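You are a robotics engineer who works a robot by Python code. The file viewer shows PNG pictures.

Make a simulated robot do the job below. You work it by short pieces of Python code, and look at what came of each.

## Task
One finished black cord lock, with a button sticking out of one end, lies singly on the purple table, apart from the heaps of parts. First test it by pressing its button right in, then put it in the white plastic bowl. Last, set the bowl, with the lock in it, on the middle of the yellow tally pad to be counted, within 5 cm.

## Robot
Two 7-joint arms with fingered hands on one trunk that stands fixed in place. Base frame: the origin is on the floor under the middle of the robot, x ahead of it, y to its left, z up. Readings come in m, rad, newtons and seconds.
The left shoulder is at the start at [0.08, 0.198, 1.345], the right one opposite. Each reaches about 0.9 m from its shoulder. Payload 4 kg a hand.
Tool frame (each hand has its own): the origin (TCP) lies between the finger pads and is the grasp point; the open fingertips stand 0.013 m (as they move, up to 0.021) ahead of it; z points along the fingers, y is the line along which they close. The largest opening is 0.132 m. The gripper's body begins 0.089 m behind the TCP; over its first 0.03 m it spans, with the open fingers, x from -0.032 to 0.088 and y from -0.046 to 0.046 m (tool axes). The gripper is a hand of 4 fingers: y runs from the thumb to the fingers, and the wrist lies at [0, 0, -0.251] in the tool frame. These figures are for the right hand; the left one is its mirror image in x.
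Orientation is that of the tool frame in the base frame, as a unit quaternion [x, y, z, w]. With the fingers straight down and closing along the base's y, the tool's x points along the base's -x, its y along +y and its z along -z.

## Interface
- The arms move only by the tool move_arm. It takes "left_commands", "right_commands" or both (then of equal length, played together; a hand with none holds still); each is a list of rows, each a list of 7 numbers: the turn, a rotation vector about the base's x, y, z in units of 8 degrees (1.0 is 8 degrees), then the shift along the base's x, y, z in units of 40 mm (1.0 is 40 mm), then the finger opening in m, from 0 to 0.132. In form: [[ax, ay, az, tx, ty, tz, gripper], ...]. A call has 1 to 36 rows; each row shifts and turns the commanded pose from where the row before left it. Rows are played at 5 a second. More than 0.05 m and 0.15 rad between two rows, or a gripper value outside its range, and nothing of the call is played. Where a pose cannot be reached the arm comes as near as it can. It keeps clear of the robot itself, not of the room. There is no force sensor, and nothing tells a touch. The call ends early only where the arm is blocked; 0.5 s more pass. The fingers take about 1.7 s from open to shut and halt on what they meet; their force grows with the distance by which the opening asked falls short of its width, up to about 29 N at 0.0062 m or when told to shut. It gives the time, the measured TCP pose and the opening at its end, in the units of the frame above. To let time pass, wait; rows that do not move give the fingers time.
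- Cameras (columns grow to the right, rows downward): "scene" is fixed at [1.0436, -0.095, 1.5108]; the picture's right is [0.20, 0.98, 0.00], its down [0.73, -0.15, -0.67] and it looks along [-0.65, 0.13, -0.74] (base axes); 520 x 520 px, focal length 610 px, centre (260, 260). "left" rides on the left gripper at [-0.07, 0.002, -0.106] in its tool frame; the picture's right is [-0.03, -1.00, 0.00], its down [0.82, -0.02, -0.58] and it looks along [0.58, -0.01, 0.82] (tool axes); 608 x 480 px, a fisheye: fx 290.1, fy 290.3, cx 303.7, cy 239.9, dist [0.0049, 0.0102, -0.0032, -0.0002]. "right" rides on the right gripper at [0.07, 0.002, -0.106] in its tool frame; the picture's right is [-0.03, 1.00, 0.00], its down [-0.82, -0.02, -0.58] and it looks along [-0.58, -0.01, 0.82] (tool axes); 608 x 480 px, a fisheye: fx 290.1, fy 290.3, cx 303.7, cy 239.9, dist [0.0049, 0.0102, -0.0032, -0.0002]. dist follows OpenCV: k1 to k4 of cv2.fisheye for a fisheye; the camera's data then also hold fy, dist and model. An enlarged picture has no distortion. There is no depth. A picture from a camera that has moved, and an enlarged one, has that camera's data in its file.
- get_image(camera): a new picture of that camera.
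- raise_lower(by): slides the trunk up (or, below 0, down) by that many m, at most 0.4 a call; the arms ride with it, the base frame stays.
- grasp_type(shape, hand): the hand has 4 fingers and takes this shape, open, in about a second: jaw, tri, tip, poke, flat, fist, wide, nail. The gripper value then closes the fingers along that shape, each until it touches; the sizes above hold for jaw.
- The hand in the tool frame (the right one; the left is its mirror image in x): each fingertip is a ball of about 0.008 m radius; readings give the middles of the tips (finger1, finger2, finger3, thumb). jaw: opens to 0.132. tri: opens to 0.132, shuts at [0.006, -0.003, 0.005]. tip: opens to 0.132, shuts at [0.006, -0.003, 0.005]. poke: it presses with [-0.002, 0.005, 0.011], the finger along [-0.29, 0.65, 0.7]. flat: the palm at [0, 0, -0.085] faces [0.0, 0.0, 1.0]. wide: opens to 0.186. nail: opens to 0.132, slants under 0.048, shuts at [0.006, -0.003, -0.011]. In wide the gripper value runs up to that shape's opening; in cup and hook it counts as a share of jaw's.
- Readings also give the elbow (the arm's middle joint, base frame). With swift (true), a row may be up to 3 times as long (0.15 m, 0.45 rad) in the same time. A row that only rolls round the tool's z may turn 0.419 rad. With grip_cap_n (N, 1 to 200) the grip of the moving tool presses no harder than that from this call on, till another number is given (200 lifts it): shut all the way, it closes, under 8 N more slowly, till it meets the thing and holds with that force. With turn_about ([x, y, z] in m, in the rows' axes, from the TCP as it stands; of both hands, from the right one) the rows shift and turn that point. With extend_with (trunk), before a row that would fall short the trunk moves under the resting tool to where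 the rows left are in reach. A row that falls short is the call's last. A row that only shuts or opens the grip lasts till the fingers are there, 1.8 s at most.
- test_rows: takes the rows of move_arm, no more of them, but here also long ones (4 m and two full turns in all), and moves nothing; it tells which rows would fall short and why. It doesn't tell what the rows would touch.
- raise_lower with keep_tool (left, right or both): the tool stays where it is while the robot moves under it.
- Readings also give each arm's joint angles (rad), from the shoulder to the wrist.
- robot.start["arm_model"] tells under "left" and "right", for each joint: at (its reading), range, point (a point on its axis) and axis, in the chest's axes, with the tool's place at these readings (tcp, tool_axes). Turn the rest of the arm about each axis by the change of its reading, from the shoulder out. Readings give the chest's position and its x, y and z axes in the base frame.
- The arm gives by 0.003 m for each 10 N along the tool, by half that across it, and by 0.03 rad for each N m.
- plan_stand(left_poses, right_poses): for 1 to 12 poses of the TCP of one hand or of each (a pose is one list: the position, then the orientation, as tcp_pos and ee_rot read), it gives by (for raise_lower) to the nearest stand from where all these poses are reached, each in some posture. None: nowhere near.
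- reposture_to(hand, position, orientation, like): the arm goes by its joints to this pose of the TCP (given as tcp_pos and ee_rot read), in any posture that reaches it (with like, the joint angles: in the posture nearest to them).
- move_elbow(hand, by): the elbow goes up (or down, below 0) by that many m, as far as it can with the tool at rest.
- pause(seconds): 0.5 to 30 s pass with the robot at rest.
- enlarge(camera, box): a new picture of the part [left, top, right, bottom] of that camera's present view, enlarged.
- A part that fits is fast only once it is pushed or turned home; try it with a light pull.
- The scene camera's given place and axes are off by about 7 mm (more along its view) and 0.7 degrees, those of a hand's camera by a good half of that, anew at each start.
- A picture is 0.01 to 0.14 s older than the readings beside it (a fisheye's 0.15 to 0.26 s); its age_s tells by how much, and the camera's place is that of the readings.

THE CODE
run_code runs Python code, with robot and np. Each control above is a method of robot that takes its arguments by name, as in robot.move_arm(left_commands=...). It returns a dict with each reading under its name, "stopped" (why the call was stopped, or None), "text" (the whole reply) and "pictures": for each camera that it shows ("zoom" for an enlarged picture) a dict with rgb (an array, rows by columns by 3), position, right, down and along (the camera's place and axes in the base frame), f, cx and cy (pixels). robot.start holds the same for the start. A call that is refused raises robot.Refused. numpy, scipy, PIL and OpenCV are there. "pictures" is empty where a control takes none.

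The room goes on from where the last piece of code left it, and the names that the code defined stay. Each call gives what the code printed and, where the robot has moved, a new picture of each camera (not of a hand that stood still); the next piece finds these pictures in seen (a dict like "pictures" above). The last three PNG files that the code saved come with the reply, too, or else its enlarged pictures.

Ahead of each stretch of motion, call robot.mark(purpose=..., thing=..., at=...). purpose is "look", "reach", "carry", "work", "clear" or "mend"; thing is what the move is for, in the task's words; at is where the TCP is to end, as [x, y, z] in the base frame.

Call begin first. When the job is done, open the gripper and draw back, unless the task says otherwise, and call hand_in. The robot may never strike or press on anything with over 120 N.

Request:
begin()

```text
The code runs in /workdir/runs/start0.
time_s: 0.0
left_tcp_pos: [0.3695, 0.122, 0.9585]
left_ee_rot: [-0.001, 1.0, 0.0, 0.0]
left_width: 0.1317
left_shape: jaw
left_fingertips: [[-0.0181, 0.0734, 0.0045], [0.0177, 0.0743, 0.0044], [0.0177, -0.0742, 0.0055], [-0.0183, -0.0738, 0.005]]
left_joint angles: [-0.258, -0.785, 1.401, 1.407, 1.963, 2.733, -2.491]
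left_elbow: [0.0879, 0.1956, 1.1107]
right_tcp_pos: [0.3528, -0.1641, 0.9926]
right_ee_rot: [0.0, 1.0, 0.0, -0.001]
right_width: 0.1318
right_shape: jaw
right_fingertips: [[0.0175, 0.0735, 0.005], [-0.0179, 0.074, 0.0058], [-0.0178, -0.0737, 0.0046], [0.0173, -0.074, 0.005]]
right_joint angles: [-0.126, -0.969, 1.58, 1.449, 1.847, 2.861, 0.401]
right_elbow: [0.0682, -0.1989, 1.1324]
trunk travel left (down, up): [-0.754, 0.086]
chest position: [0.0002, 0.0007, 1.3452]
chest axes: [[1.0, 0.0, -0.0009], [0.0, 1.0, 0.0001], [0.0009, -0.0001, 1.0]]
at 0 s; pictures: scene, right, left
```

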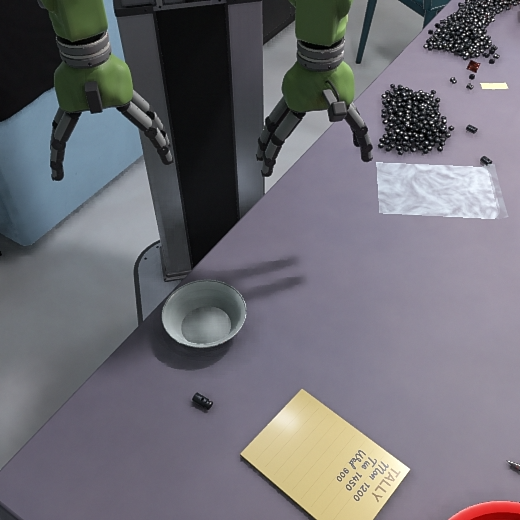

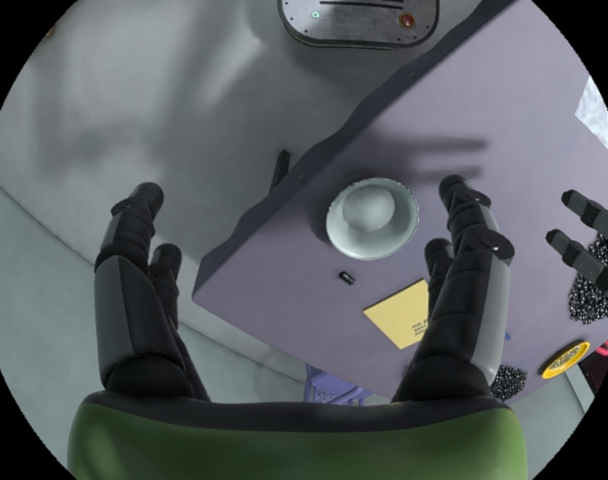

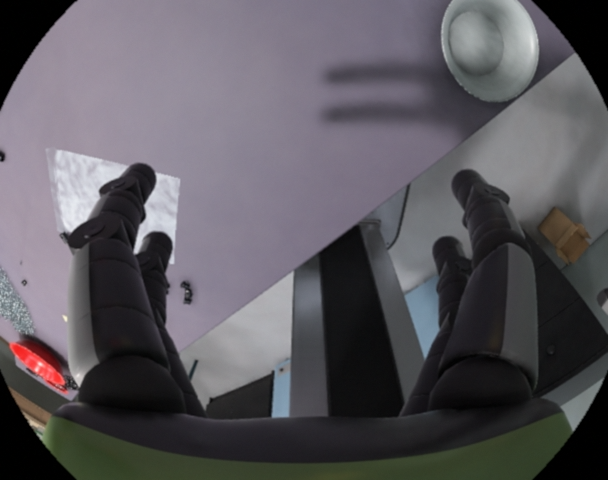

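```python
import numpy as np, cv2, json
from PIL import Image
print(robot.start.keys())
for k,v in robot.start['pictures'].items():
    print(k,{a:(b if a!='rgb' else b.shape) for a,b in v.items()})
print(robot.start['arm_model'])
z1=robot.enlarge(camera='scene',box=[180,380,225,425])
z2=robot.enlarge(camera='right',box=[325,255,370,300])
z3=robot.enlarge(camera='scene',box=[140,260,270,390])
for z in (z1,z2,z3):
    print(z['text'])
    print({a:(b if a!='rgb' else b.shape) for a,b in z['pictures']['zoom'].items()})
```

```text
dict_keys(['stopped', 'text', 'time_s', 'left_tcp_pos', 'left_ee_rot', 'left_width', 'left_shape', 'left_fingertips', 'left_joint angles', 'left_elbow', 'right_tcp_pos', 'right_ee_rot', 'right_width', 'right_shape', 'right_fingertips', 'right_joint angles', 'right_elbow', 'trunk travel left (down, up)', 'chest position', 'chest axes', 'pictures', 'arm_model'])
scene {'position': array([ 1.0436, -0.095 ,  1.5108]), 'right': array([0.2014, 0.9795, 0.    ]), 'down': array([ 0.7293, -0.15  , -0.6675]), 'along': array([-0.6538,  0.1345, -0.7446]), 'f': 610.2, 'cx': 260.0, 'cy': 260.0, 'age_s': 0.07, 'rgb': (520, 520, 3)}
right {'position': array([ 0.2829, -0.1632,  1.0985]), 'right': array([ 2.570e-02,  9.997e-01, -3.000e-04]), 'down': array([ 0.8162, -0.0208,  0.5774]), 'along': array([ 0.5772, -0.0151, -0.8164]), 'f': 290.1, 'cx': 303.7, 'cy': 239.9, 'fy': 290.3, 'dist': array([ 0.0049,  0.0102, -0.0032, -0.0002]), 'model': 'fisheye', 'age_s': 0.204, 'rgb': (480, 608, 3)}
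left {'position': array([0.4385, 0.1236, 1.0658]), 'right': array([ 2.560e-02, -9.997e-01, -2.000e-04]), 'down': array([-0.8147, -0.0209,  0.5795]), 'along': array([-0.5794, -0.0147, -0.815 ]), 'f': 290.1, 'cx': 303.7, 'cy': 239.9, 'fy': 290.3, 'dist': array([ 0.0049,  0.0102, -0.0032, -0.0002]), 'model': 'fisheye', 'age_s': 0.172, 'rgb': (480, 608, 3)}
{'left': {'at': [-0.25813, -0.7847, 1.40167, 1.40708, 1.96402, 2.73249, -2.49041], 'range': [[-1.8675, 1.8675], [-1.15192, 2.16421], [-0.45379, 1.65806], [0.03491, 2.56563], [-2.86234, 2.86234], [-2.86234, 2.86234], [-3.00197, 3.00197]], 'point': [[0.0788, 0.1977, 0.1002], [0.0788, 0.1976, 0.0002], [-0.0358, 0.2279, -0.1187], [0.0867, 0.1956, -0.2348], [0.1868, 0.1692, -0.2243], [0.367, 0.1216, -0.1333], [0.3671, 0.1216, -0.2033]], 'axis': [[-0.0009, 0.0001, 1.0], [-0.2553, -0.9669, -0.0001], [-0.2553, -0.9669, -0.0001], [-0.2553, -0.9669, -0.0001], [-0.8689, 0.2295, -0.4386], [-0.6891, 0.5251, 0.4995], [-0.0009, 0.0001, 1.0]], 'slides': [False, False, False, False, False, False, False], 'tcp': [0.3673, 0.1215, -0.3847], 'tool_axes': [[-1.0, 0.0002, -0.0009], [0.0002, 1.0, -0.0001], [0.0009, -0.0001, -1.0]]}, 'right': {'at': [-0.12497, -0.96883, 1.57987, 1.44915, 1.84691, 2.86007, 0.40108], 'range': [[-1.8675, 1.8675], [-1.15192, 2.16421], [-0.45379, 1.65806], [0.03491, 2.56563], [-2.86234, 2.86234], [-2.86234, 2.86234], [-3.00197, 3.00197]], 'point': [[0.0788, -0.1974, 0.1003], [0.0788, -0.1974, 0.0002], [-0.0584, -0.2147, -0.095], [0.0666, -0.199, -0.2118], [0.1689, -0.1861, -0.1976], [0.3505, -0.1633, -0.0999], [0.3505, -0.1633, -0.1699]], 'axis': [[0.0009, -0.0001, -1.0], [0.1247, -0.9922, 0.0002], [0.1247, -0.9922, 0.0002], [0.1247, -0.9922, 0.0002], [0.8753, 0.1101, 0.4708], [0.7976, 0.3381, -0.4996], [0.0008, -0.0001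, -1.0]], 'slides': [False, False, False, False, False, False, False], 'tcp': [0.3507, -0.1633, -0.3512], 'tool_axes': [[-1.0, -0.0001, -0.0008], [-0.0001, 1.0, -0.0001], [0.0008, -0.0001, -1.0]]}}
11.56 times; it has an f, cx and cy of its own
{'position': array([ 1.0436, -0.095 ,  1.5108]), 'right': array([0.2014, 0.9795, 0.    ]), 'down': array([ 0.7293, -0.15  , -0.6675]), 'along': array([-0.6538,  0.1345, -0.7446]), 'f': 7051.7, 'cx': 924.4, 'cy': -1386.7, 'age_s': 0.07, 'rgb': (520, 520, 3)}
7.82 times; it has an f, cx and cy of its own
{'position': array([ 0.2829, -0.1632,  1.0985]), 'right': array([ 2.570e-02,  9.997e-01, -3.000e-04]), 'down': array([ 0.8162, -0.0208,  0.5774]), 'along': array([ 0.5772, -0.0151, -0.8164]), 'f': 2268.1, 'cx': -47.3, 'cy': 2.3, 'age_s': 0.204, 'rgb': (608, 608, 3)}
4.00 times; it has an f, cx and cy of its own
{'position': array([ 1.0436, -0.095 ,  1.5108]), 'right': array([0.2014, 0.9795, 0.    ]), 'down': array([ 0.7293, -0.15  , -0.6675]), 'along': array([-0.6538,  0.1345, -0.7446]), 'f': 2441.0, 'cx': 480.0, 'cy': 0.0, 'age_s': 0.07, 'rgb': (520, 520, 3)}
at 0 s; pictures: 002_zoom.png, 003_zoom.png, 004_zoom.png
```

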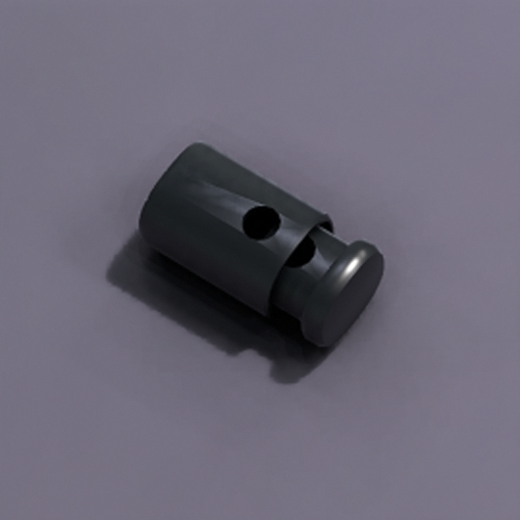

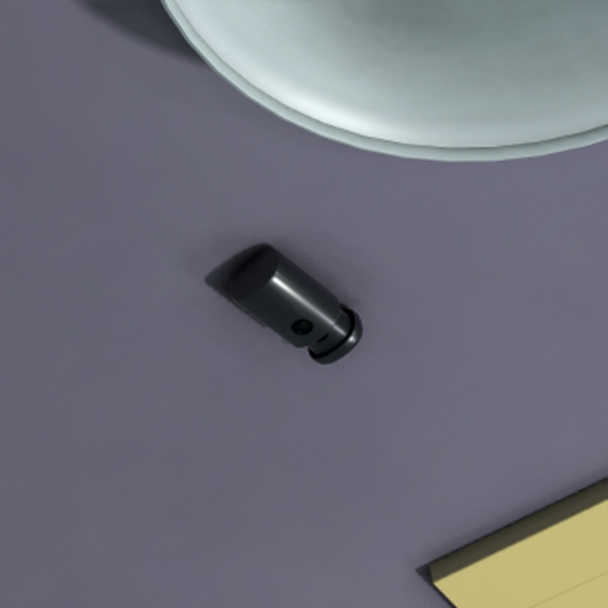

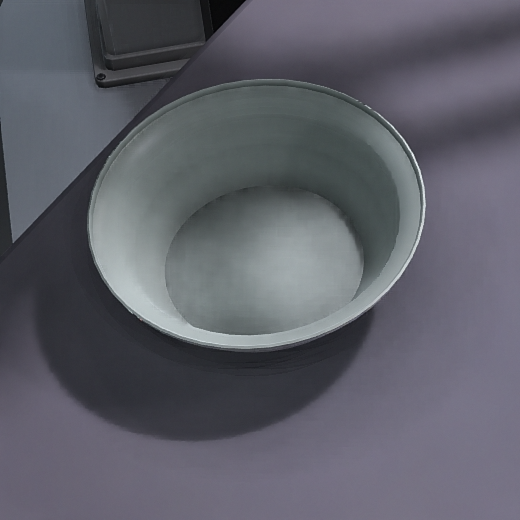

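```python
from scipy.spatial.transform import Rotation as Rot
def ray(p,u,v):
    if p.get('model')=='fisheye':
        K=np.array([[p['f'],0,p['cx']],[0,p['fy'],p['cy']],[0,0,1.]])
        x,y=cv2.fisheye.undistortPoints(np.array([[[u,v]]],float),K,np.array(p['dist'],float).reshape(4,1))[0,0]
    else:
        x=(u-p['cx'])/p['f']; y=(v-p['cy'])/p.get('fy',p['f'])
    d=np.array(p['along'])+x*np.array(p['right'])+y*np.array(p['down'])
    return np.array(p['position'],float),d/np.linalg.norm(d)
def tri(*rays):
    A=np.zeros((3,3));b=np.zeros(3)
    for o,d in rays:
        M=np.eye(3)-np.outer(d,d);A+=M;b+=M@o
    X=np.linalg.solve(A,b)
    return X,[float(np.linalg.norm(np.cross(X-o,d))) for o,d in rays]
def onz(r,z):
    o,d=r; return o+d*(z-o[2])/d[2]
def proj(p,X):
    X=np.array(X,float)-p['position']; c=np.array([X@p['right'],X@p['down'],X@p['along']])
    if p.get('model')=='fisheye':
        K=np.array([[p['f'],0,p['cx']],[0,p['fy'],p['cy']],[0,0,1.]])
        return cv2.fisheye.projectPoints(c.reshape(1,1,3),np.zeros(3),np.zeros(3),K,np.array(p['dist'],float).reshape(4,1))[0][0,0]
    return np.array([p['cx']+p['f']*c[0]/c[2],p['cy']+p.get('fy',p['f'])*c[1]/c[2]])
np.set_printoptions(precision=4,suppress=True)
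Z1=z1['pictures']['zoom'];Z2=z2['pictures']['zoom'];Z3=z3['pictures']['zoom']
print('hole',tri(ray(Z1,261,221),ray(Z2,301,327)))
S=robot.start['pictures']
print('pad corner',tri(ray(S['scene'],241,455),ray(S['right'],363,311)))
a=robot.enlarge(camera='scene',box=[430,50,520,180])
b=robot.enlarge(camera='right',box=[310,160,440,290])
c=robot.enlarge(camera='left',box=[420,0,560,120])
ZB_R=b['pictures']['zoom'];ZB_L=c['pictures']['zoom']
```

```text
hole (array([ 0.6145, -0.0934,  0.7496]), [0.005372986469075632, 0.005372986469075605])
pad corner (array([ 0.7022, -0.0558,  0.7426]), [0.00581687649229649, 0.005816876492296477])
at 0 s; pictures: 005_zoom.png, 006_zoom.png, 007_zoom.png
```

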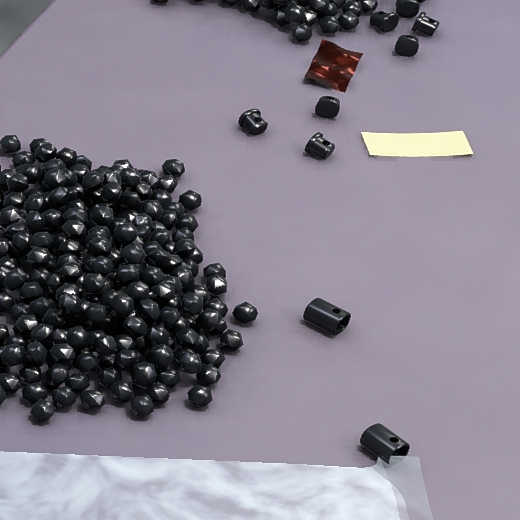

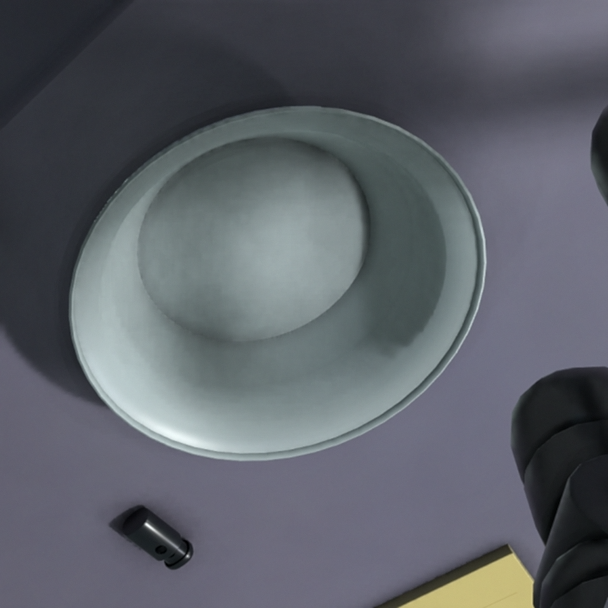

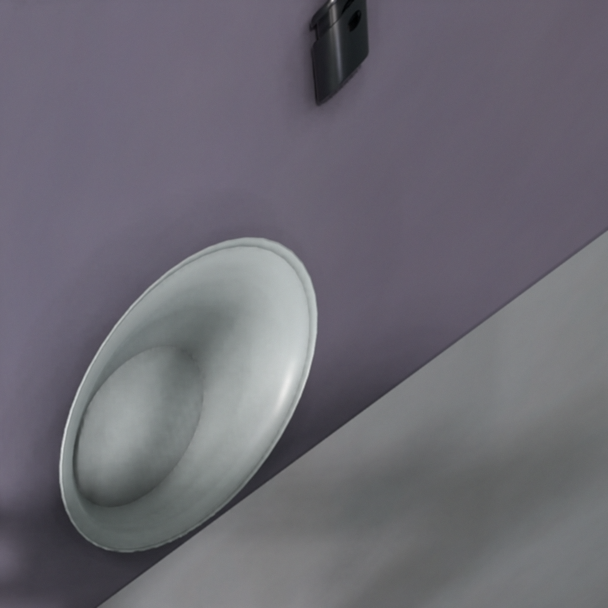

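```python
print(tri(ray(ZB_L,354,19),ray(Z2,301,327)), tri(ray(ZB_L,354,19),ray(Z1,261,221)), tri(ray(ZB_L,354,19),ray(Z1,261,221),ray(Z2,301,327)))
from scipy.optimize import least_squares
rimS=[(88,222),(104,166),(150,115),(200,89),(260,79),(320,87),(370,110),(410,152),(425,200),(412,258),(370,310),(310,341),(250,351),(190,342),(135,315),(100,270)]
rimR=[(69,310),(85,240),(130,177),(200,128),(300,106),(380,119),(445,160),(480,220),(486,260),(470,330),(420,395),(340,442),(250,461),(170,447),(110,408),(80,360)]
rimL=[(245,237),(290,252),(317,310),(305,385),(260,463),(200,526),(130,552),(80,533),(59,475),(75,400),(120,322),(180,263)]
def rimres(x,sets):
    r=[]
    for p,pts in sets:
        for u,v in pts:
            X=onz(ray(p,u,v),x[2]); r.append(np.hypot(X[0]-x[0],X[1]-x[1])-x[3])
    return r
for sets in ([(Z3,rimS),(ZB_R,rimR),(ZB_L,rimL)],[(ZB_R,rimR),(ZB_L,rimL)],[(Z3,rimS),(ZB_R,rimR)],[(Z3,rimS),(ZB_L,rimL)]):
    s=least_squares(rimres,[.5,-.06,.79,.06],args=(sets,)); print(s.x,np.std(s.fun))
p1=robot.enlarge(camera='scene',box=[230,340,420,520])
p2=robot.enlarge(camera='right',box=[340,260,450,370])
p3=robot.enlarge(camera='scene',box=[0,260,260,520])
PS=p1['pictures']['zoom'];PR=p2['pictures']['zoom']
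```

```text
(array([ 0.6208, -0.0982,  0.745 ]), [0.0012902725584876395, 0.0012902725584875633]) (array([ 0.6163, -0.0896,  0.7563]), [0.0017509929491159443, 0.0017509929491159495]) (array([ 0.6159, -0.0936,  0.7513]), [0.0023453872972841907, 0.005598643065440795, 0.005600902086428915])
[ 0.4855 -0.0713  0.7773  0.0639] 0.003216443441636175
[ 0.4865 -0.0747  0.7748  0.0646] 0.000919459064531256
[ 0.4847 -0.0703  0.7754  0.0637] 0.0033399121551605667
[ 0.488  -0.0676  0.7825  0.0629] 0.001961481221699188
at 0 s; pictures: 008_zoom.png, 009_zoom.png, 010_zoom.png
```

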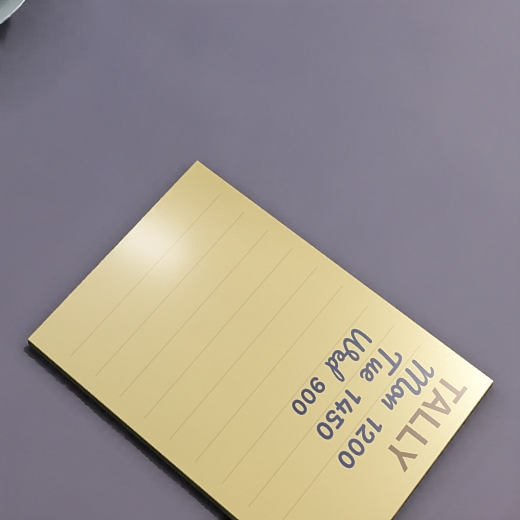

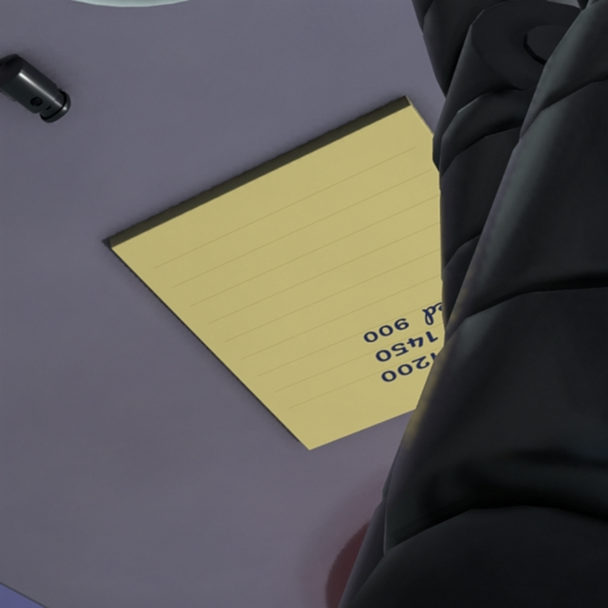

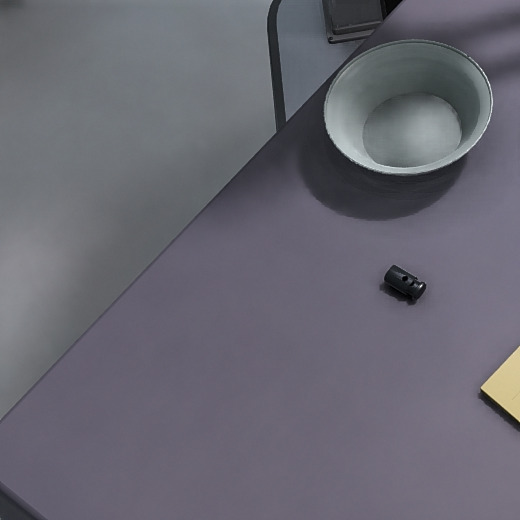

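```python
print('pad A',tri(ray(PS,28,340),ray(PR,112,246)))
print('pad B',tri(ray(PS,197,161),ray(PR,411,105)))
for z in (0.735,0.74,0.745):
    print(z,'scene',[onz(ray(PS,*q),z) for q in [(28,340),(197,161),(493,381)]])
    print(z,'right',[onz(ray(PR,*q),z) for q in [(112,246),(411,105),(309,449)]])
for z in (0.738,0.745):
  print(z,'S',[onz(ray(Z1,*q),z) for q in [(165,195),(355,300),(261,221)]])
  print(z,'R',[onz(ray(Z2,*q),z) for q in [(252,273),(338,340),(301,327)]])
def zoomsave(p,box,s,name):
    im=Image.fromarray(p['rgb']).crop(box); im=im.resize((im.width*s,im.height*s),Image.BICUBIC)
    a=np.array(im).astype(float)/255; a=a**0.6
    Image.fromarray((a*255).astype('uint8')).save(name)
zoomsave(Z1,(100,110,420,430),3,'a.png')
zoomsave(Z2,(190,210,390,410),5,'b.png')
```

```text
pad A (array([ 0.7015, -0.0561,  0.7439]), [0.005287322484660119, 0.00528732248466011])
pad B (array([0.6251, 0.0474, 0.7446]), [0.004938866794598462, 0.004938866794598536])
0.735 scene [array([ 0.6965, -0.0504,  0.735 ]), array([0.6178, 0.0541, 0.735 ]), array([0.7613, 0.1633, 0.735 ])]
0.735 right [array([ 0.712, -0.059,  0.735]), array([0.6341, 0.0476, 0.735 ]), array([0.8616, 0.0505, 0.735 ])]
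0.74 scene [array([ 0.6988, -0.0507,  0.74  ]), array([0.6206, 0.0532, 0.74  ]), array([0.7631, 0.1616, 0.74  ])]
0.74 right [array([ 0.7061, -0.0604,  0.74  ]), array([0.6293, 0.0447, 0.74  ]), array([0.8536, 0.0476, 0.74  ])]
0.745 scene [array([ 0.701, -0.051,  0.745]), array([0.6233, 0.0522, 0.745 ]), array([0.765 , 0.1599, 0.745 ])]
0.745 right [array([ 0.7002, -0.0618,  0.745 ]), array([0.6245, 0.0418, 0.745 ]), array([0.8456, 0.0446, 0.745 ])]
0.738 S [array([ 0.6013, -0.099 ,  0.738 ]), array([ 0.62  , -0.0783,  0.738 ]), array([ 0.6071, -0.088 ,  0.738 ])]
0.738 R [array([ 0.6099, -0.1081,  0.738 ]), array([ 0.6299, -0.0884,  0.738 ]), array([ 0.6258, -0.0967,  0.738 ])]
0.745 S [array([ 0.6053, -0.099 ,  0.745 ]), array([ 0.6239, -0.0785,  0.745 ]), array([ 0.6111, -0.088 ,  0.745 ])]
0.745 R [array([ 0.6035, -0.1091,  0.745 ]), array([ 0.6231, -0.0898,  0.745 ]), array([ 0.6192, -0.098 ,  0.745 ])]
at 0 s; pictures: a.png, b.png
```

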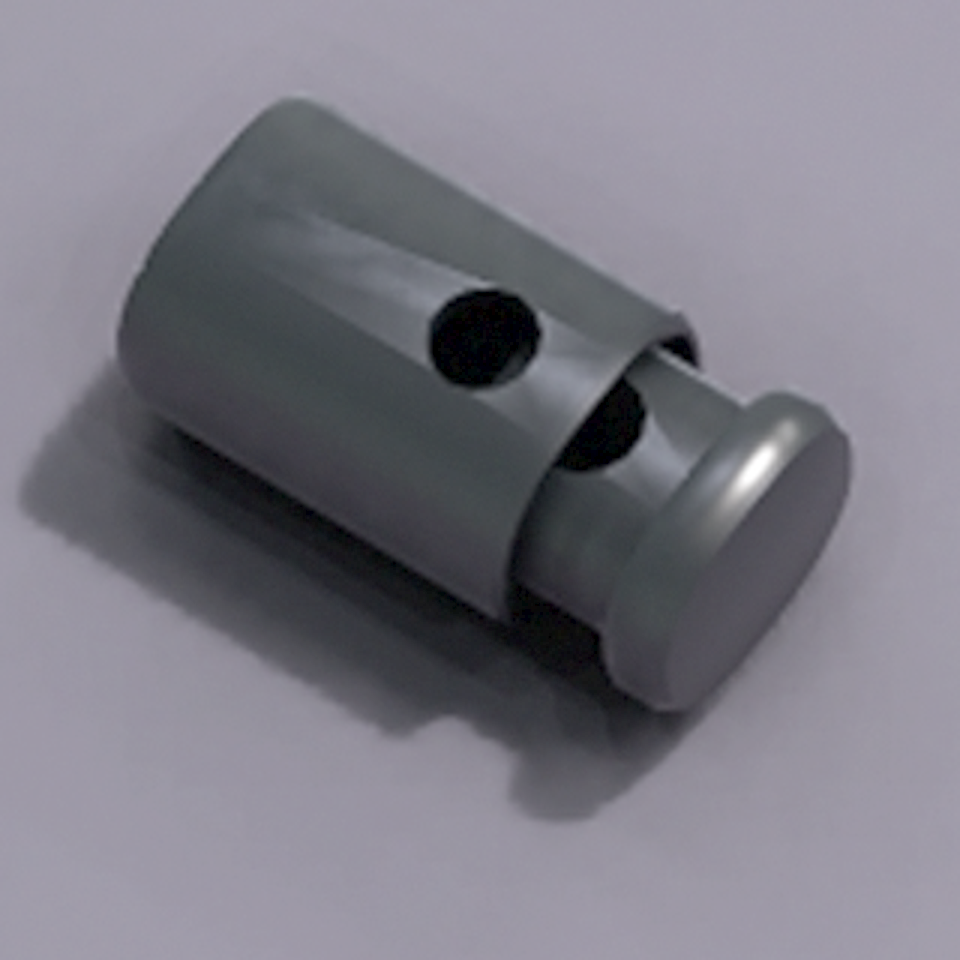

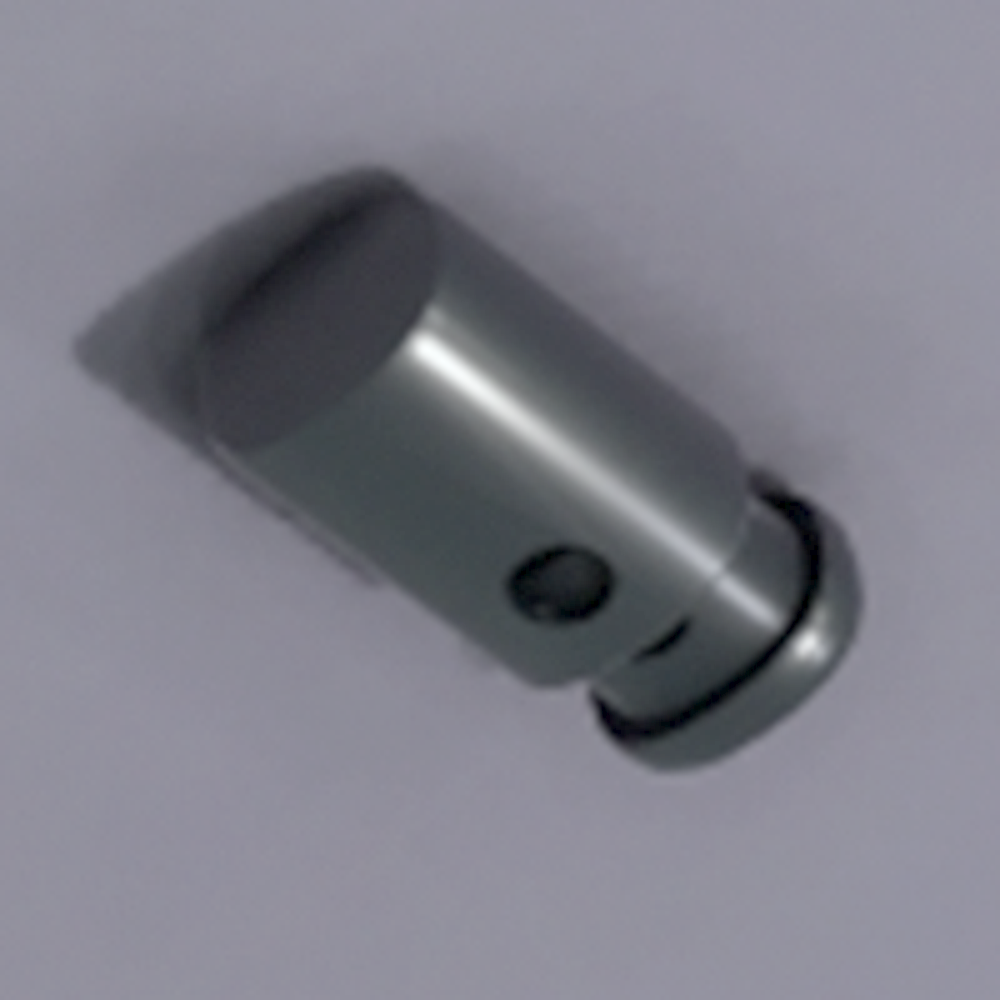

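```python
R0=Rot.from_quat([0,1,0,0])
def Rdown(yaw_deg): # yaw = direction of tool y in the base xy plane
    return Rot.from_euler('z',yaw_deg-90,degrees=True)*R0
def pose(p,R): return list(map(float,p))+list(map(float,R.as_quat()))
st=robot.start
def rows_to(p0,R0_,p1,R1,g0,g1,n=None,vmax=0.035,wmax=0.12,ease=True):
    p0=np.array(p0,float);p1=np.array(p1,float)
    rv=(R1*R0_.inv()).as_rotvec(); d=p1-p0
    if n is None:
        n=int(np.ceil(max(np.linalg.norm(d)/vmax,np.linalg.norm(rv)/wmax,1)*(1.3 if ease else 1)))
    t=np.linspace(0,1,n+1)
    s=(0.5*t+0.5*(3*t**2-2*t**3)) if ease else t
    return [list(rv*(s[i+1]-s[i])/np.radians(8))+list(d*(s[i+1]-s[i])/0.04)+[float(g0+(g1-g0)*t[i+1])] for i in range(n)]
poses=[pose([0.618,-0.097,0.745],Rdown(46)),pose([0.618,-0.097,0.85],Rdown(46)),pose([0.486,-0.074,0.75],Rdown(46)),pose([0.486,-0.074,0.85],Rdown(46))]
print(robot.plan_stand(right_poses=poses)['text'])
for yaw in (90,46,20,0):
  for sgn in (1,-1):
    u=np.array([np.cos(np.radians(yaw)),np.sin(np.radians(yaw)),0])*0.055*sgn
    ps=[pose(np.array([0.486,-0.074,0.76])+u,Rdown(yaw)),pose(np.array([0.74,0.047,0.77])+u,Rdown(yaw)),pose(np.array([0.74,0.047,0.85])+u,Rdown(yaw))]
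    print(yaw,sgn,robot.plan_stand(right_poses=poses+ps)['text'])
rows=rows_to(st['right_tcp_pos'],Rot.from_quat(st['right_ee_rot']),[0.618,-0.097,0.83],Rdown(46),0.132,0.05)+rows_to([0.618,-0.097,0.83],Rdown(46),[0.618,-0.097,0.745],Rdown(46),.05,.05)
print(len(rows),robot.test_rows(right_commands=rows)['text'])
```

```text
by: -0.2
90 1 by: None
90 -1 by: None
46 1 by: None
46 -1 by: None
20 1 by: None
20 -1 by: None
0 1 by: None
0 -1 by: None
16 every row is in reach
right fingertips at the last pose, as now bent (base frame): [[0.655, -0.03, 0.741], [0.681, -0.055, 0.741], [0.578, -0.162, 0.74], [0.553, -0.137, 0.74]]
at 0 s; pictures: scene
```

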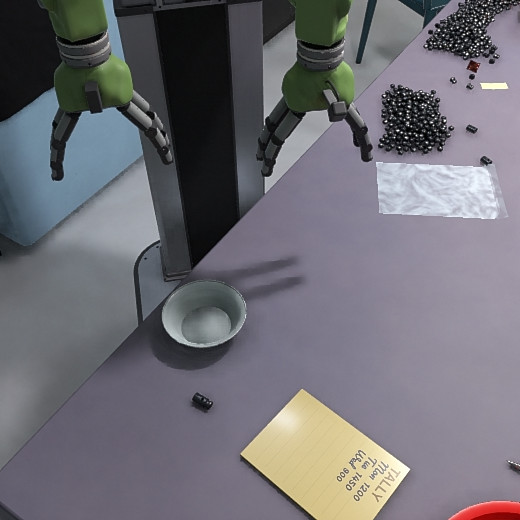

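```python
# bowl floor circle
flS=[(164,270),(180,228),(220,197),(270,185),(320,194),(352,222),(364,262),(350,298)]
flR=[(138,255),(150,205),(195,158),(270,135),(330,152),(362,190),(370,235),(352,287),(305,326),(240,342),(185,327),(150,295)]
flL=[(165,346),(195,360),(203,395),(185,450),(145,493),(105,507),(80,490),(75,455),(90,405),(125,362)]
for sets in ([(Z3,flS),(ZB_R,flR),(ZB_L,flL)],[(ZB_R,flR),(ZB_L,flL)]):
    s=least_squares(rimres,[.5,-.06,.74,.04],args=(sets,)); print(s.x,np.std(s.fun))
am=robot.start['arm_model']['right']
def fk(q,chest=np.array([0.0002,0.0007,1.3452])):
    R=Rot.identity(); t=np.zeros(3); pts=[]
    for i in range(7):
        a=np.array(am['axis'][i]);a=a/np.linalg.norm(a);p=np.array(am['point'][i])
        pts.append(R.apply(p)+t+chest)
        Ri=Rot.from_rotvec(a*(q[i]-am['at'][i]))
        t=R.apply(p-Ri.apply(p))+t; R=R*Ri
    return R.apply(am['tcp'])+t+chest, R*Rot.from_matrix(np.array(am['tool_axes']).T),pts
lo=np.array(am['range'])[:,0];hi=np.array(am['range'])[:,1]
def ik(p,R,q0,by=0):
    ch=np.array([0.0002,0.0007,1.3452+by])
    def f(q):
        P,Rr,_=fk(q,ch); return np.r_[(P-p)*10,(Rr*R.inv()).as_rotvec()*3,0.002*(q-q0)]
    s=least_squares(f,np.clip(q0,lo+1e-3,hi-1e-3),bounds=(lo,hi)); return s.x,np.linalg.norm(s.fun[:6])
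P=np.array(am['point']);print([np.linalg.norm(P[i+1]-P[i]) for i in range(6)],np.linalg.norm(P[5]-P[3]))
def Rtilt(yaw,tilt): # fingers lean toward +y_tool by tilt
    R=Rdown(yaw); return R*Rot.from_euler('x',-tilt,degrees=True)
print(Rtilt(20,25).as_matrix())
q0=np.array(am['at'])
for by in (0,-0.05,-0.1,-0.15):
    print('by',by)
    u=np.array([np.cos(np.radians(25)),np.sin(np.radians(25)),0])*-0.055
    for name,p,R in [('lock',[0.618,-0.097,0.745],Rdown(46)),('drop',[0.486,-0.074,0.755],Rdown(46)),('rim',np.array([0.486,-0.074,0.762])+u,Rtilt(25,25)),('pad',np.array([0.74,0.047,0.77])+u,Rtilt(25,25))]:
        q,e=ik(np.array(p),R,q0,by); w=np.array(p)-0.251*R.as_matrix()[:,2]
        print(name,q,round(e,4),round(np.linalg.norm(w-np.array([0.079,-0.197,1.345+by])),3))
```

```text
[ 0.4862 -0.0716  0.7405  0.0393] 0.003101349083652833
[ 0.4868 -0.0744  0.7387  0.0391] 0.0008417019115165085
[np.float64(0.1001), np.float64(0.1678873729617567), np.float64(0.17179560529885504), np.float64(0.10408333199893245), np.float64(0.2074697327322711), np.float64(0.06999999999999999)] 0.30723819749503806
[[-0.342   0.8517  0.3971]
 [ 0.9397  0.31    0.1445]
 [ 0.      0.4226 -0.9063]]
by 0
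lock [-0.1832  1.0013 -0.2107  0.3291  2.773   1.3158  2.1531] 0.0241 0.65
drop [-0.2933 -0.0186  0.6268  0.9026  2.5663  1.8282  2.0565] 0.0 0.544
rim [-0.2069 -0.4323  0.4042  1.6041  2.8623  1.3613  2.5054] 0.0 0.444
pad [-0.3528  0.8394 -0.2111  0.6745  2.8623  1.0154  2.7997] 0.1513 0.646
by -0.05
lock [-0.1832  0.6447  0.2251  0.5396  2.6279  1.6916  2.008 ] 0.0 0.624
drop [-0.2932 -0.074   0.7227  1.0073  2.4609  2.0356  1.9511] 0.0 0.514
rim [-0.2069 -0.6864  0.8691  1.4493  2.8347  1.4311  2.4864] 0.0 0.406
pad [-0.329   0.6477  0.1258  0.6878  2.8623  1.2084  2.6846] 0.0 0.62
by -0.1
lock [-0.1831  0.5401  0.3907  0.6461  2.5211  1.9208  1.9012] 0.0 0.602
drop [-0.2932 -0.0954  0.7925  1.1     2.329   2.2574  1.8192] 0.0 0.488
rim [-0.2068 -0.7084  0.9147  1.5756  2.7557  1.6222  2.4275] 0.0 0.369
pad [-0.329   0.5147  0.4021  0.6792  2.8018  1.3744  2.6353] 0.0 0.598
by -0.15
lock [-0.1831  0.4991  0.4959  0.7229  2.4075  2.1297  1.7877] 0.0 0.583
drop [-0.2931 -0.0831  0.836   1.1847  2.1421  2.52    1.6322] 0.0 0.465
rim [-0.2068 -0.695   0.9448  1.6917  2.6595  1.835   2.349 ] 0.0 0.337
pad [-0.3289  0.4782  0.5039  0.7529  2.7333  1.5502  2.5763] 0.0 0.579
at 0 s; pictures: none, as the robot has not moved
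```

```python
robot.mark(purpose='reach',thing='black cord lock',at=[0.618,-0.097,0.745])
r=robot.raise_lower(by=-0.13); print(r['text'])
r=robot.grasp_type(shape='tip',hand='right'); print(r['text'])
```

```text
time_s: 2.1
left_tcp_pos: [0.3688, 0.1218, 0.8295]
left_ee_rot: [-0.001, 1.0, 0.0, -0.001]
left_width: 0.1317
left_shape: jaw
left_fingertips: [[-0.0181, 0.0734, 0.0045], [0.0177, 0.0743, 0.0044], [0.0177, -0.0742, 0.0055], [-0.0183, -0.0738, 0.005]]
left_joint angles: [-0.257, -0.766, 1.365, 1.428, 1.955, 2.744, -2.503]
left_elbow: [0.0876, 0.1961, 0.9786]
right_tcp_pos: [0.3515, -0.1624, 0.8636]
right_ee_rot: [0.0, 1.0, 0.0, -0.001]
right_width: 0.1318
right_shape: jaw
right_fingertips: [[0.0175, 0.0735, 0.005], [-0.0179, 0.074, 0.0058], [-0.0178, -0.0737, 0.0046], [0.0173, -0.074, 0.005]]
right_joint angles: [-0.126, -0.948, 1.546, 1.466, 1.829, 2.878, 0.386]
right_elbow: [0.0648, -0.1982, 1.0032]
trunk travel left (down, up): [-0.624, 0.216]
chest position: [0.0014, 0.0009, 1.2195]
chest axes: [[1.0, 0.0, -0.0008], [0.0, 1.0, 0.0001], [0.0008, -0.0001, 1.0]]
time_s: 3.0
left_tcp_pos: [0.3689, 0.1217, 0.8292]
left_ee_rot: [-0.001, 1.0, 0.0, -0.001]
left_width: 0.1317
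left_shape: jaw
left_fingertips: [[-0.0181, 0.0734, 0.0045], [0.0177, 0.0743, 0.0044], [0.0177, -0.0742, 0.0055], [-0.0183, -0.0738, 0.005]]
left_joint angles: [-0.257, -0.766, 1.363, 1.428, 1.955, 2.744, -2.501]
left_elbow: [0.088, 0.1982, 0.9791]
right_tcp_pos: [0.3517, -0.1625, 0.8634]
right_ee_rot: [0.0, 1.0, 0.0, -0.001]
right_width: 0.1318
right_shape: tip
right_fingertips: [[0.0175, 0.0735, 0.005], [-0.0179, 0.074, 0.0058], [-0.0178, -0.0737, 0.0046], [0.0173, -0.074, 0.005]]
right_joint angles: [-0.126, -0.948, 1.545, 1.466, 1.831, 2.878, 0.386]
right_elbow: [0.0681, -0.199, 1.0013]
trunk travel left (down, up): [-0.628, 0.212]
chest position: [0.0015, 0.0009, 1.2195]
chest axes: [[1.0, 0.0, -0.0009], [0.0, 1.0, 0.0001], [0.0009, -0.0001, 1.0]]
at 3 s; pictures: scene, right, left
```

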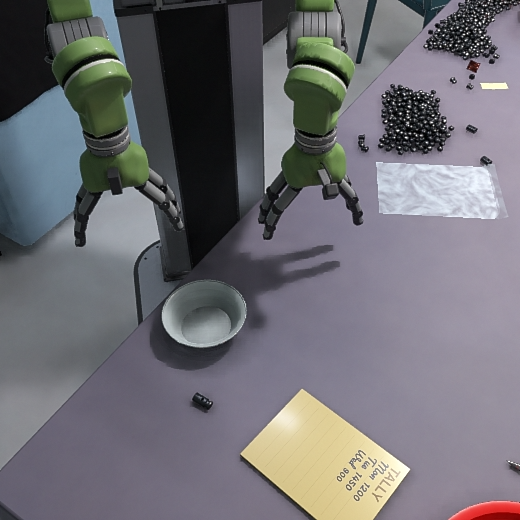

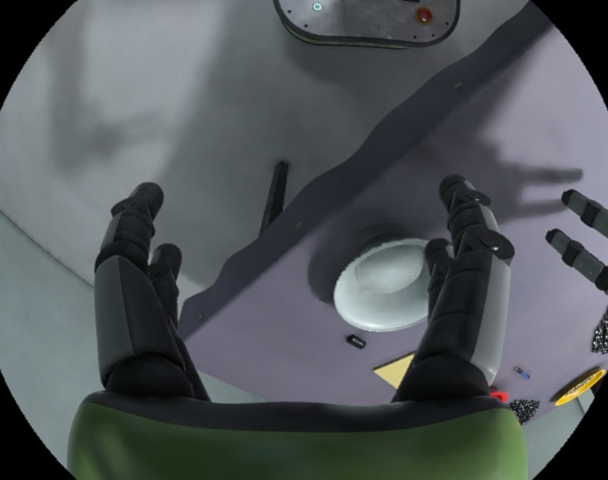

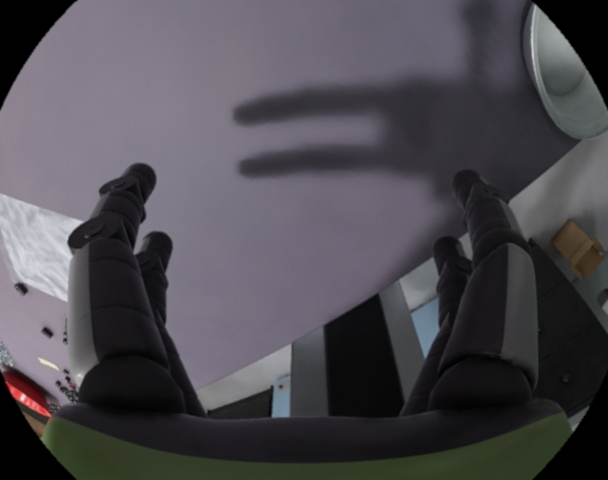

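```python
a=robot.enlarge(camera='scene',box=[340,120,390,170])
b=robot.enlarge(camera='right',box=[332,316,382,366]); Z4=b['pictures']['zoom']
c=robot.enlarge(camera='scene',box=[40,140,200,300]); ZH0=c['pictures']['zoom']
r_low=r
```

```text
at 3 s; pictures: 025_zoom.png, 026_zoom.png, 027_zoom.png
```

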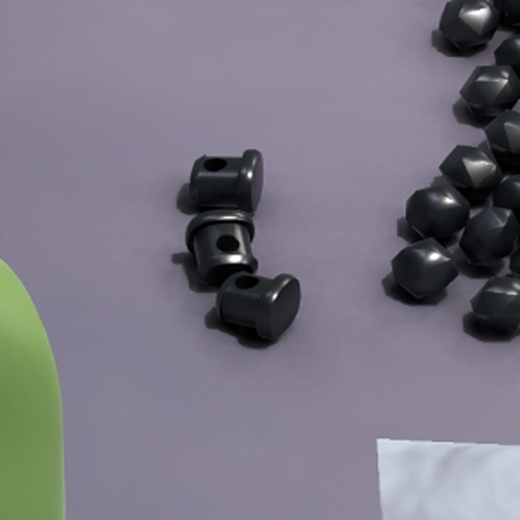

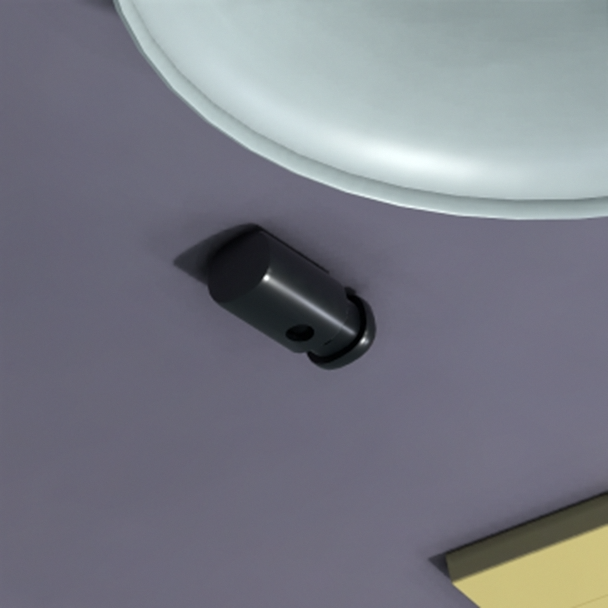

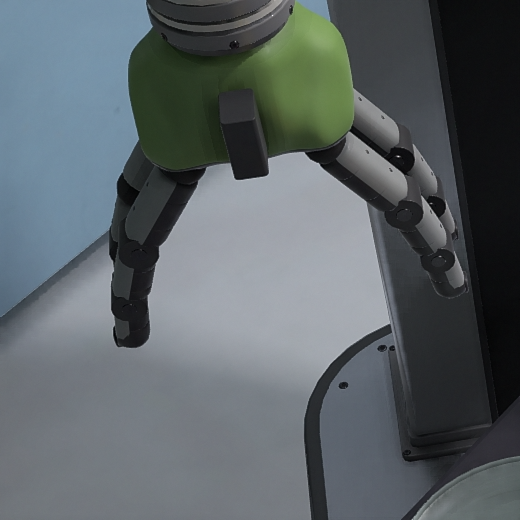

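```python
print(tri(ray(Z4,300,333),ray(Z2,301,327)))
def bez(ctrl,Ra,Rb,g0,g1,n,gfrac=1.0,rfrac=1.0):
    from math import comb
    ctrl=np.array(ctrl,float);k=len(ctrl)-1
    t=np.linspace(0,1,n+1); s=0.45*t+0.55*(3*t**2-2*t**3)
    P=sum(comb(k,i)*np.outer((1-s)**(k-i)*s**i,ctrl[i]) for i in range(k+1))
    rv=(Rb*Ra.inv()).as_rotvec(); sr=np.clip(s/rfrac,0,1); sg=np.clip(t/gfrac,0,1)
    rows=[[float(x) for x in list(rv*(sr[i+1]-sr[i])/np.radians(8))+list((P[i+1]-P[i])/0.04)+[g0+(g1-g0)*sg[i+1]]] for i in range(n)]
    a=np.array(rows); assert np.linalg.norm(a[:,3:6],axis=1).max()*0.04<0.05 and np.linalg.norm(a[:,:3],axis=1).max()*np.radians(8)<0.15,(np.linalg.norm(a[:,3:6],axis=1).max()*0.04,np.linalg.norm(a[:,:3],axis=1).max()*np.radians(8))
    return rows
def cur(r): return np.array(r['right_tcp_pos']),Rot.from_quat(r['right_ee_rot'])
def show(r):
    for k in ('stopped','time_s','right_tcp_pos','right_ee_rot','right_width','right_fingertips','right_joint angles','left_tcp_pos','chest position'): print(k,r.get(k))
    p,R=cur(r); print('tips base',R.apply(r['right_fingertips'])+p); print(R.as_matrix())
p,R=cur(r)
Rg=Rdown(46)
tgt=np.array([0.618,-0.097,0.795])-Rg.apply([0.006,-0.003,0])
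rows=bez([p,[0.5,-0.125,0.865],[tgt[0],tgt[1],0.85],tgt],R,Rg,0.132,0.05,12)
print(robot.test_rows(right_commands=rows)['text'])
robot.mark(purpose='reach',thing='black cord lock',at=[float(tgt[0]),float(tgt[1]),0.748])
r=robot.move_arm(right_commands=rows); show(r); cmd_p,cmd_R=tgt.copy(),Rg
```

```text
(array([ 0.6138, -0.0978,  0.7504]), [0.0011774801113954552, 0.0011774801113955602])
every row is in reach
right fingertips at the last pose, as now bent (base frame): [[0.663, -0.034, 0.79], [0.689, -0.059, 0.79], [0.586, -0.166, 0.79], [0.56, -0.141, 0.79]]
stopped None
time_s 6.3
right_tcp_pos [0.6255, -0.0995, 0.7958]
right_ee_rot [0.377, 0.926, -0.001, 0.001]
right_width 0.0496
right_fingertips [[0.0178, 0.0331, 0.0053], [-0.0184, 0.0336, 0.0053], [-0.0179, -0.033, 0.0052], [0.0179, -0.0322, 0.0047]]
right_joint angles [-0.18, 0.517, 0.517, 0.742, 2.353, 2.217, 1.735]
left_tcp_pos [0.3685, 0.1219, 0.8295]
chest position [0.002, 0.0003, 1.2208]
tips base [[ 0.6359 -0.0634  0.7904]
 [ 0.6621 -0.0883  0.7905]
 [ 0.6153 -0.1356  0.7907]
 [ 0.5902 -0.1101  0.7911]]
[[-0.7156  0.6985  0.0011]
 [ 0.6985  0.7156 -0.0026]
 [-0.0026 -0.0011 -1.    ]]
at 6 s; pictures: scene, right
```

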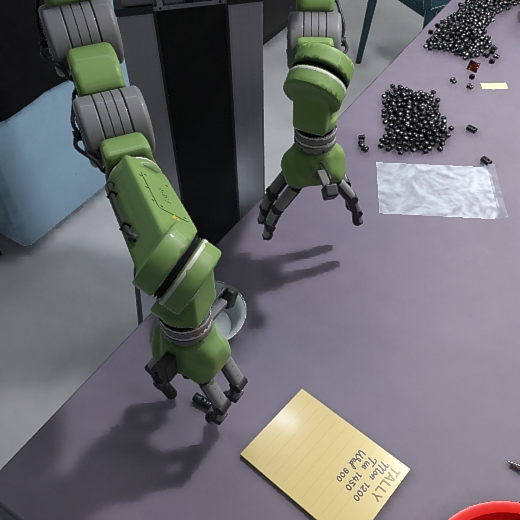

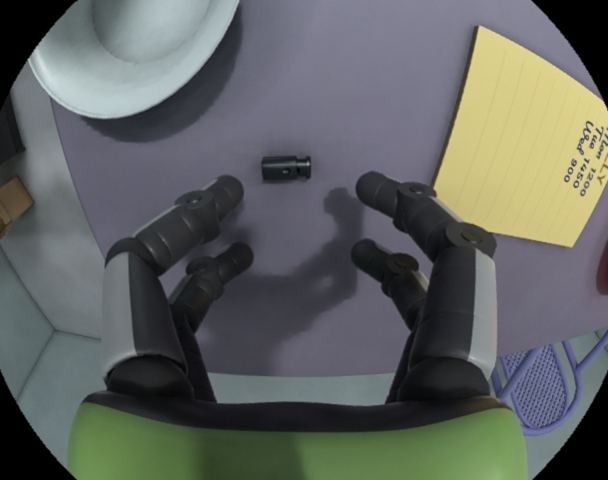

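```python
r_hov=r; SH=seen
a=robot.enlarge(camera='right',box=[252,135,322,205]); Z5=a['pictures']['zoom']
b=robot.enlarge(camera='right',box=[205,130,405,330]); Z6=b['pictures']['zoom']
c=robot.enlarge(camera='scene',box=[140,335,260,455]); Z7=c['pictures']['zoom']
for Z in (Z5,Z6): print({k:v for k,v in Z.items() if k!='rgb'})
```

```text
{'position': array([ 0.5768, -0.0483,  0.8995]), 'right': array([ 0.7164,  0.6977, -0.0014]), 'down': array([ 0.5692, -0.5832,  0.5796]), 'along': array([ 0.4036, -0.416 , -0.815 ]), 'f': 2268.1, 'cx': 442.1, 'cy': 874.3, 'age_s': 0.215}
{'position': array([ 0.5768, -0.0483,  0.8995]), 'right': array([ 0.7164,  0.6977, -0.0014]), 'down': array([ 0.5692, -0.5832,  0.5796]), 'along': array([ 0.4036, -0.416 , -0.815 ]), 'f': 805.2, 'cx': 299.5, 'cy': 336.2, 'age_s': 0.215}
at 6 s; pictures: 031_zoom.png, 032_zoom.png, 033_zoom.png
```

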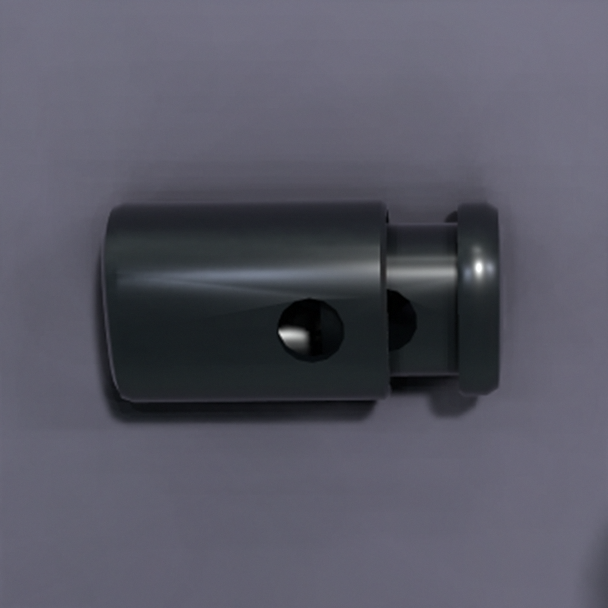

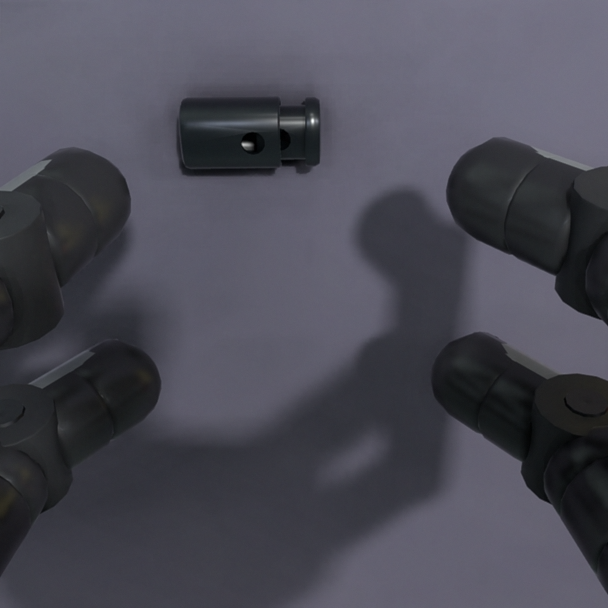

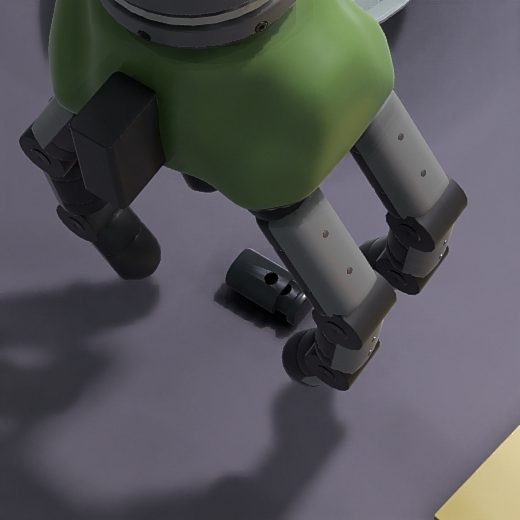

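```python
p,R=cur(r_hov); tips=R.apply(r_hov['right_fingertips'])+p
im=np.ascontiguousarray((255*(Z6['rgb']/255.)**0.6).astype('uint8'))
for T in tips:
    uv=proj(Z6,T); d=np.linalg.norm(T-Z6['position']); print(uv,0.008*Z6['f']/d)
    cv2.circle(im,tuple(int(round(x)) for x in uv),int(0.008*Z6['f']/d),(255,0,0),1)
Image.fromarray(im).resize((1216,1216),Image.BICUBIC).save('a.png')
b=robot.enlarge(camera='right',box=[420,10,608,260]); Z8=b['pictures']['zoom']
c=robot.enlarge(camera='right',box=[20,0,250,130]); Z9=c['pictures']['zoom']
Image.fromarray(Z8['rgb']).save('b.png');Image.fromarray(Z9['rgb']).save('c.png')
print(Z8['rgb'].shape,Z9['rgb'].shape)
```

```text
[515.6472 195.5664] 51.54405556313372
[491.5332 386.5366] 44.70364516522939
[109.1586 392.0967] 44.50678550856973
[ 74.8324 206.8387] 51.334279471737155
(608, 608, 3) (608, 608, 3)
at 6 s; pictures: a.png, b.png, c.png
```

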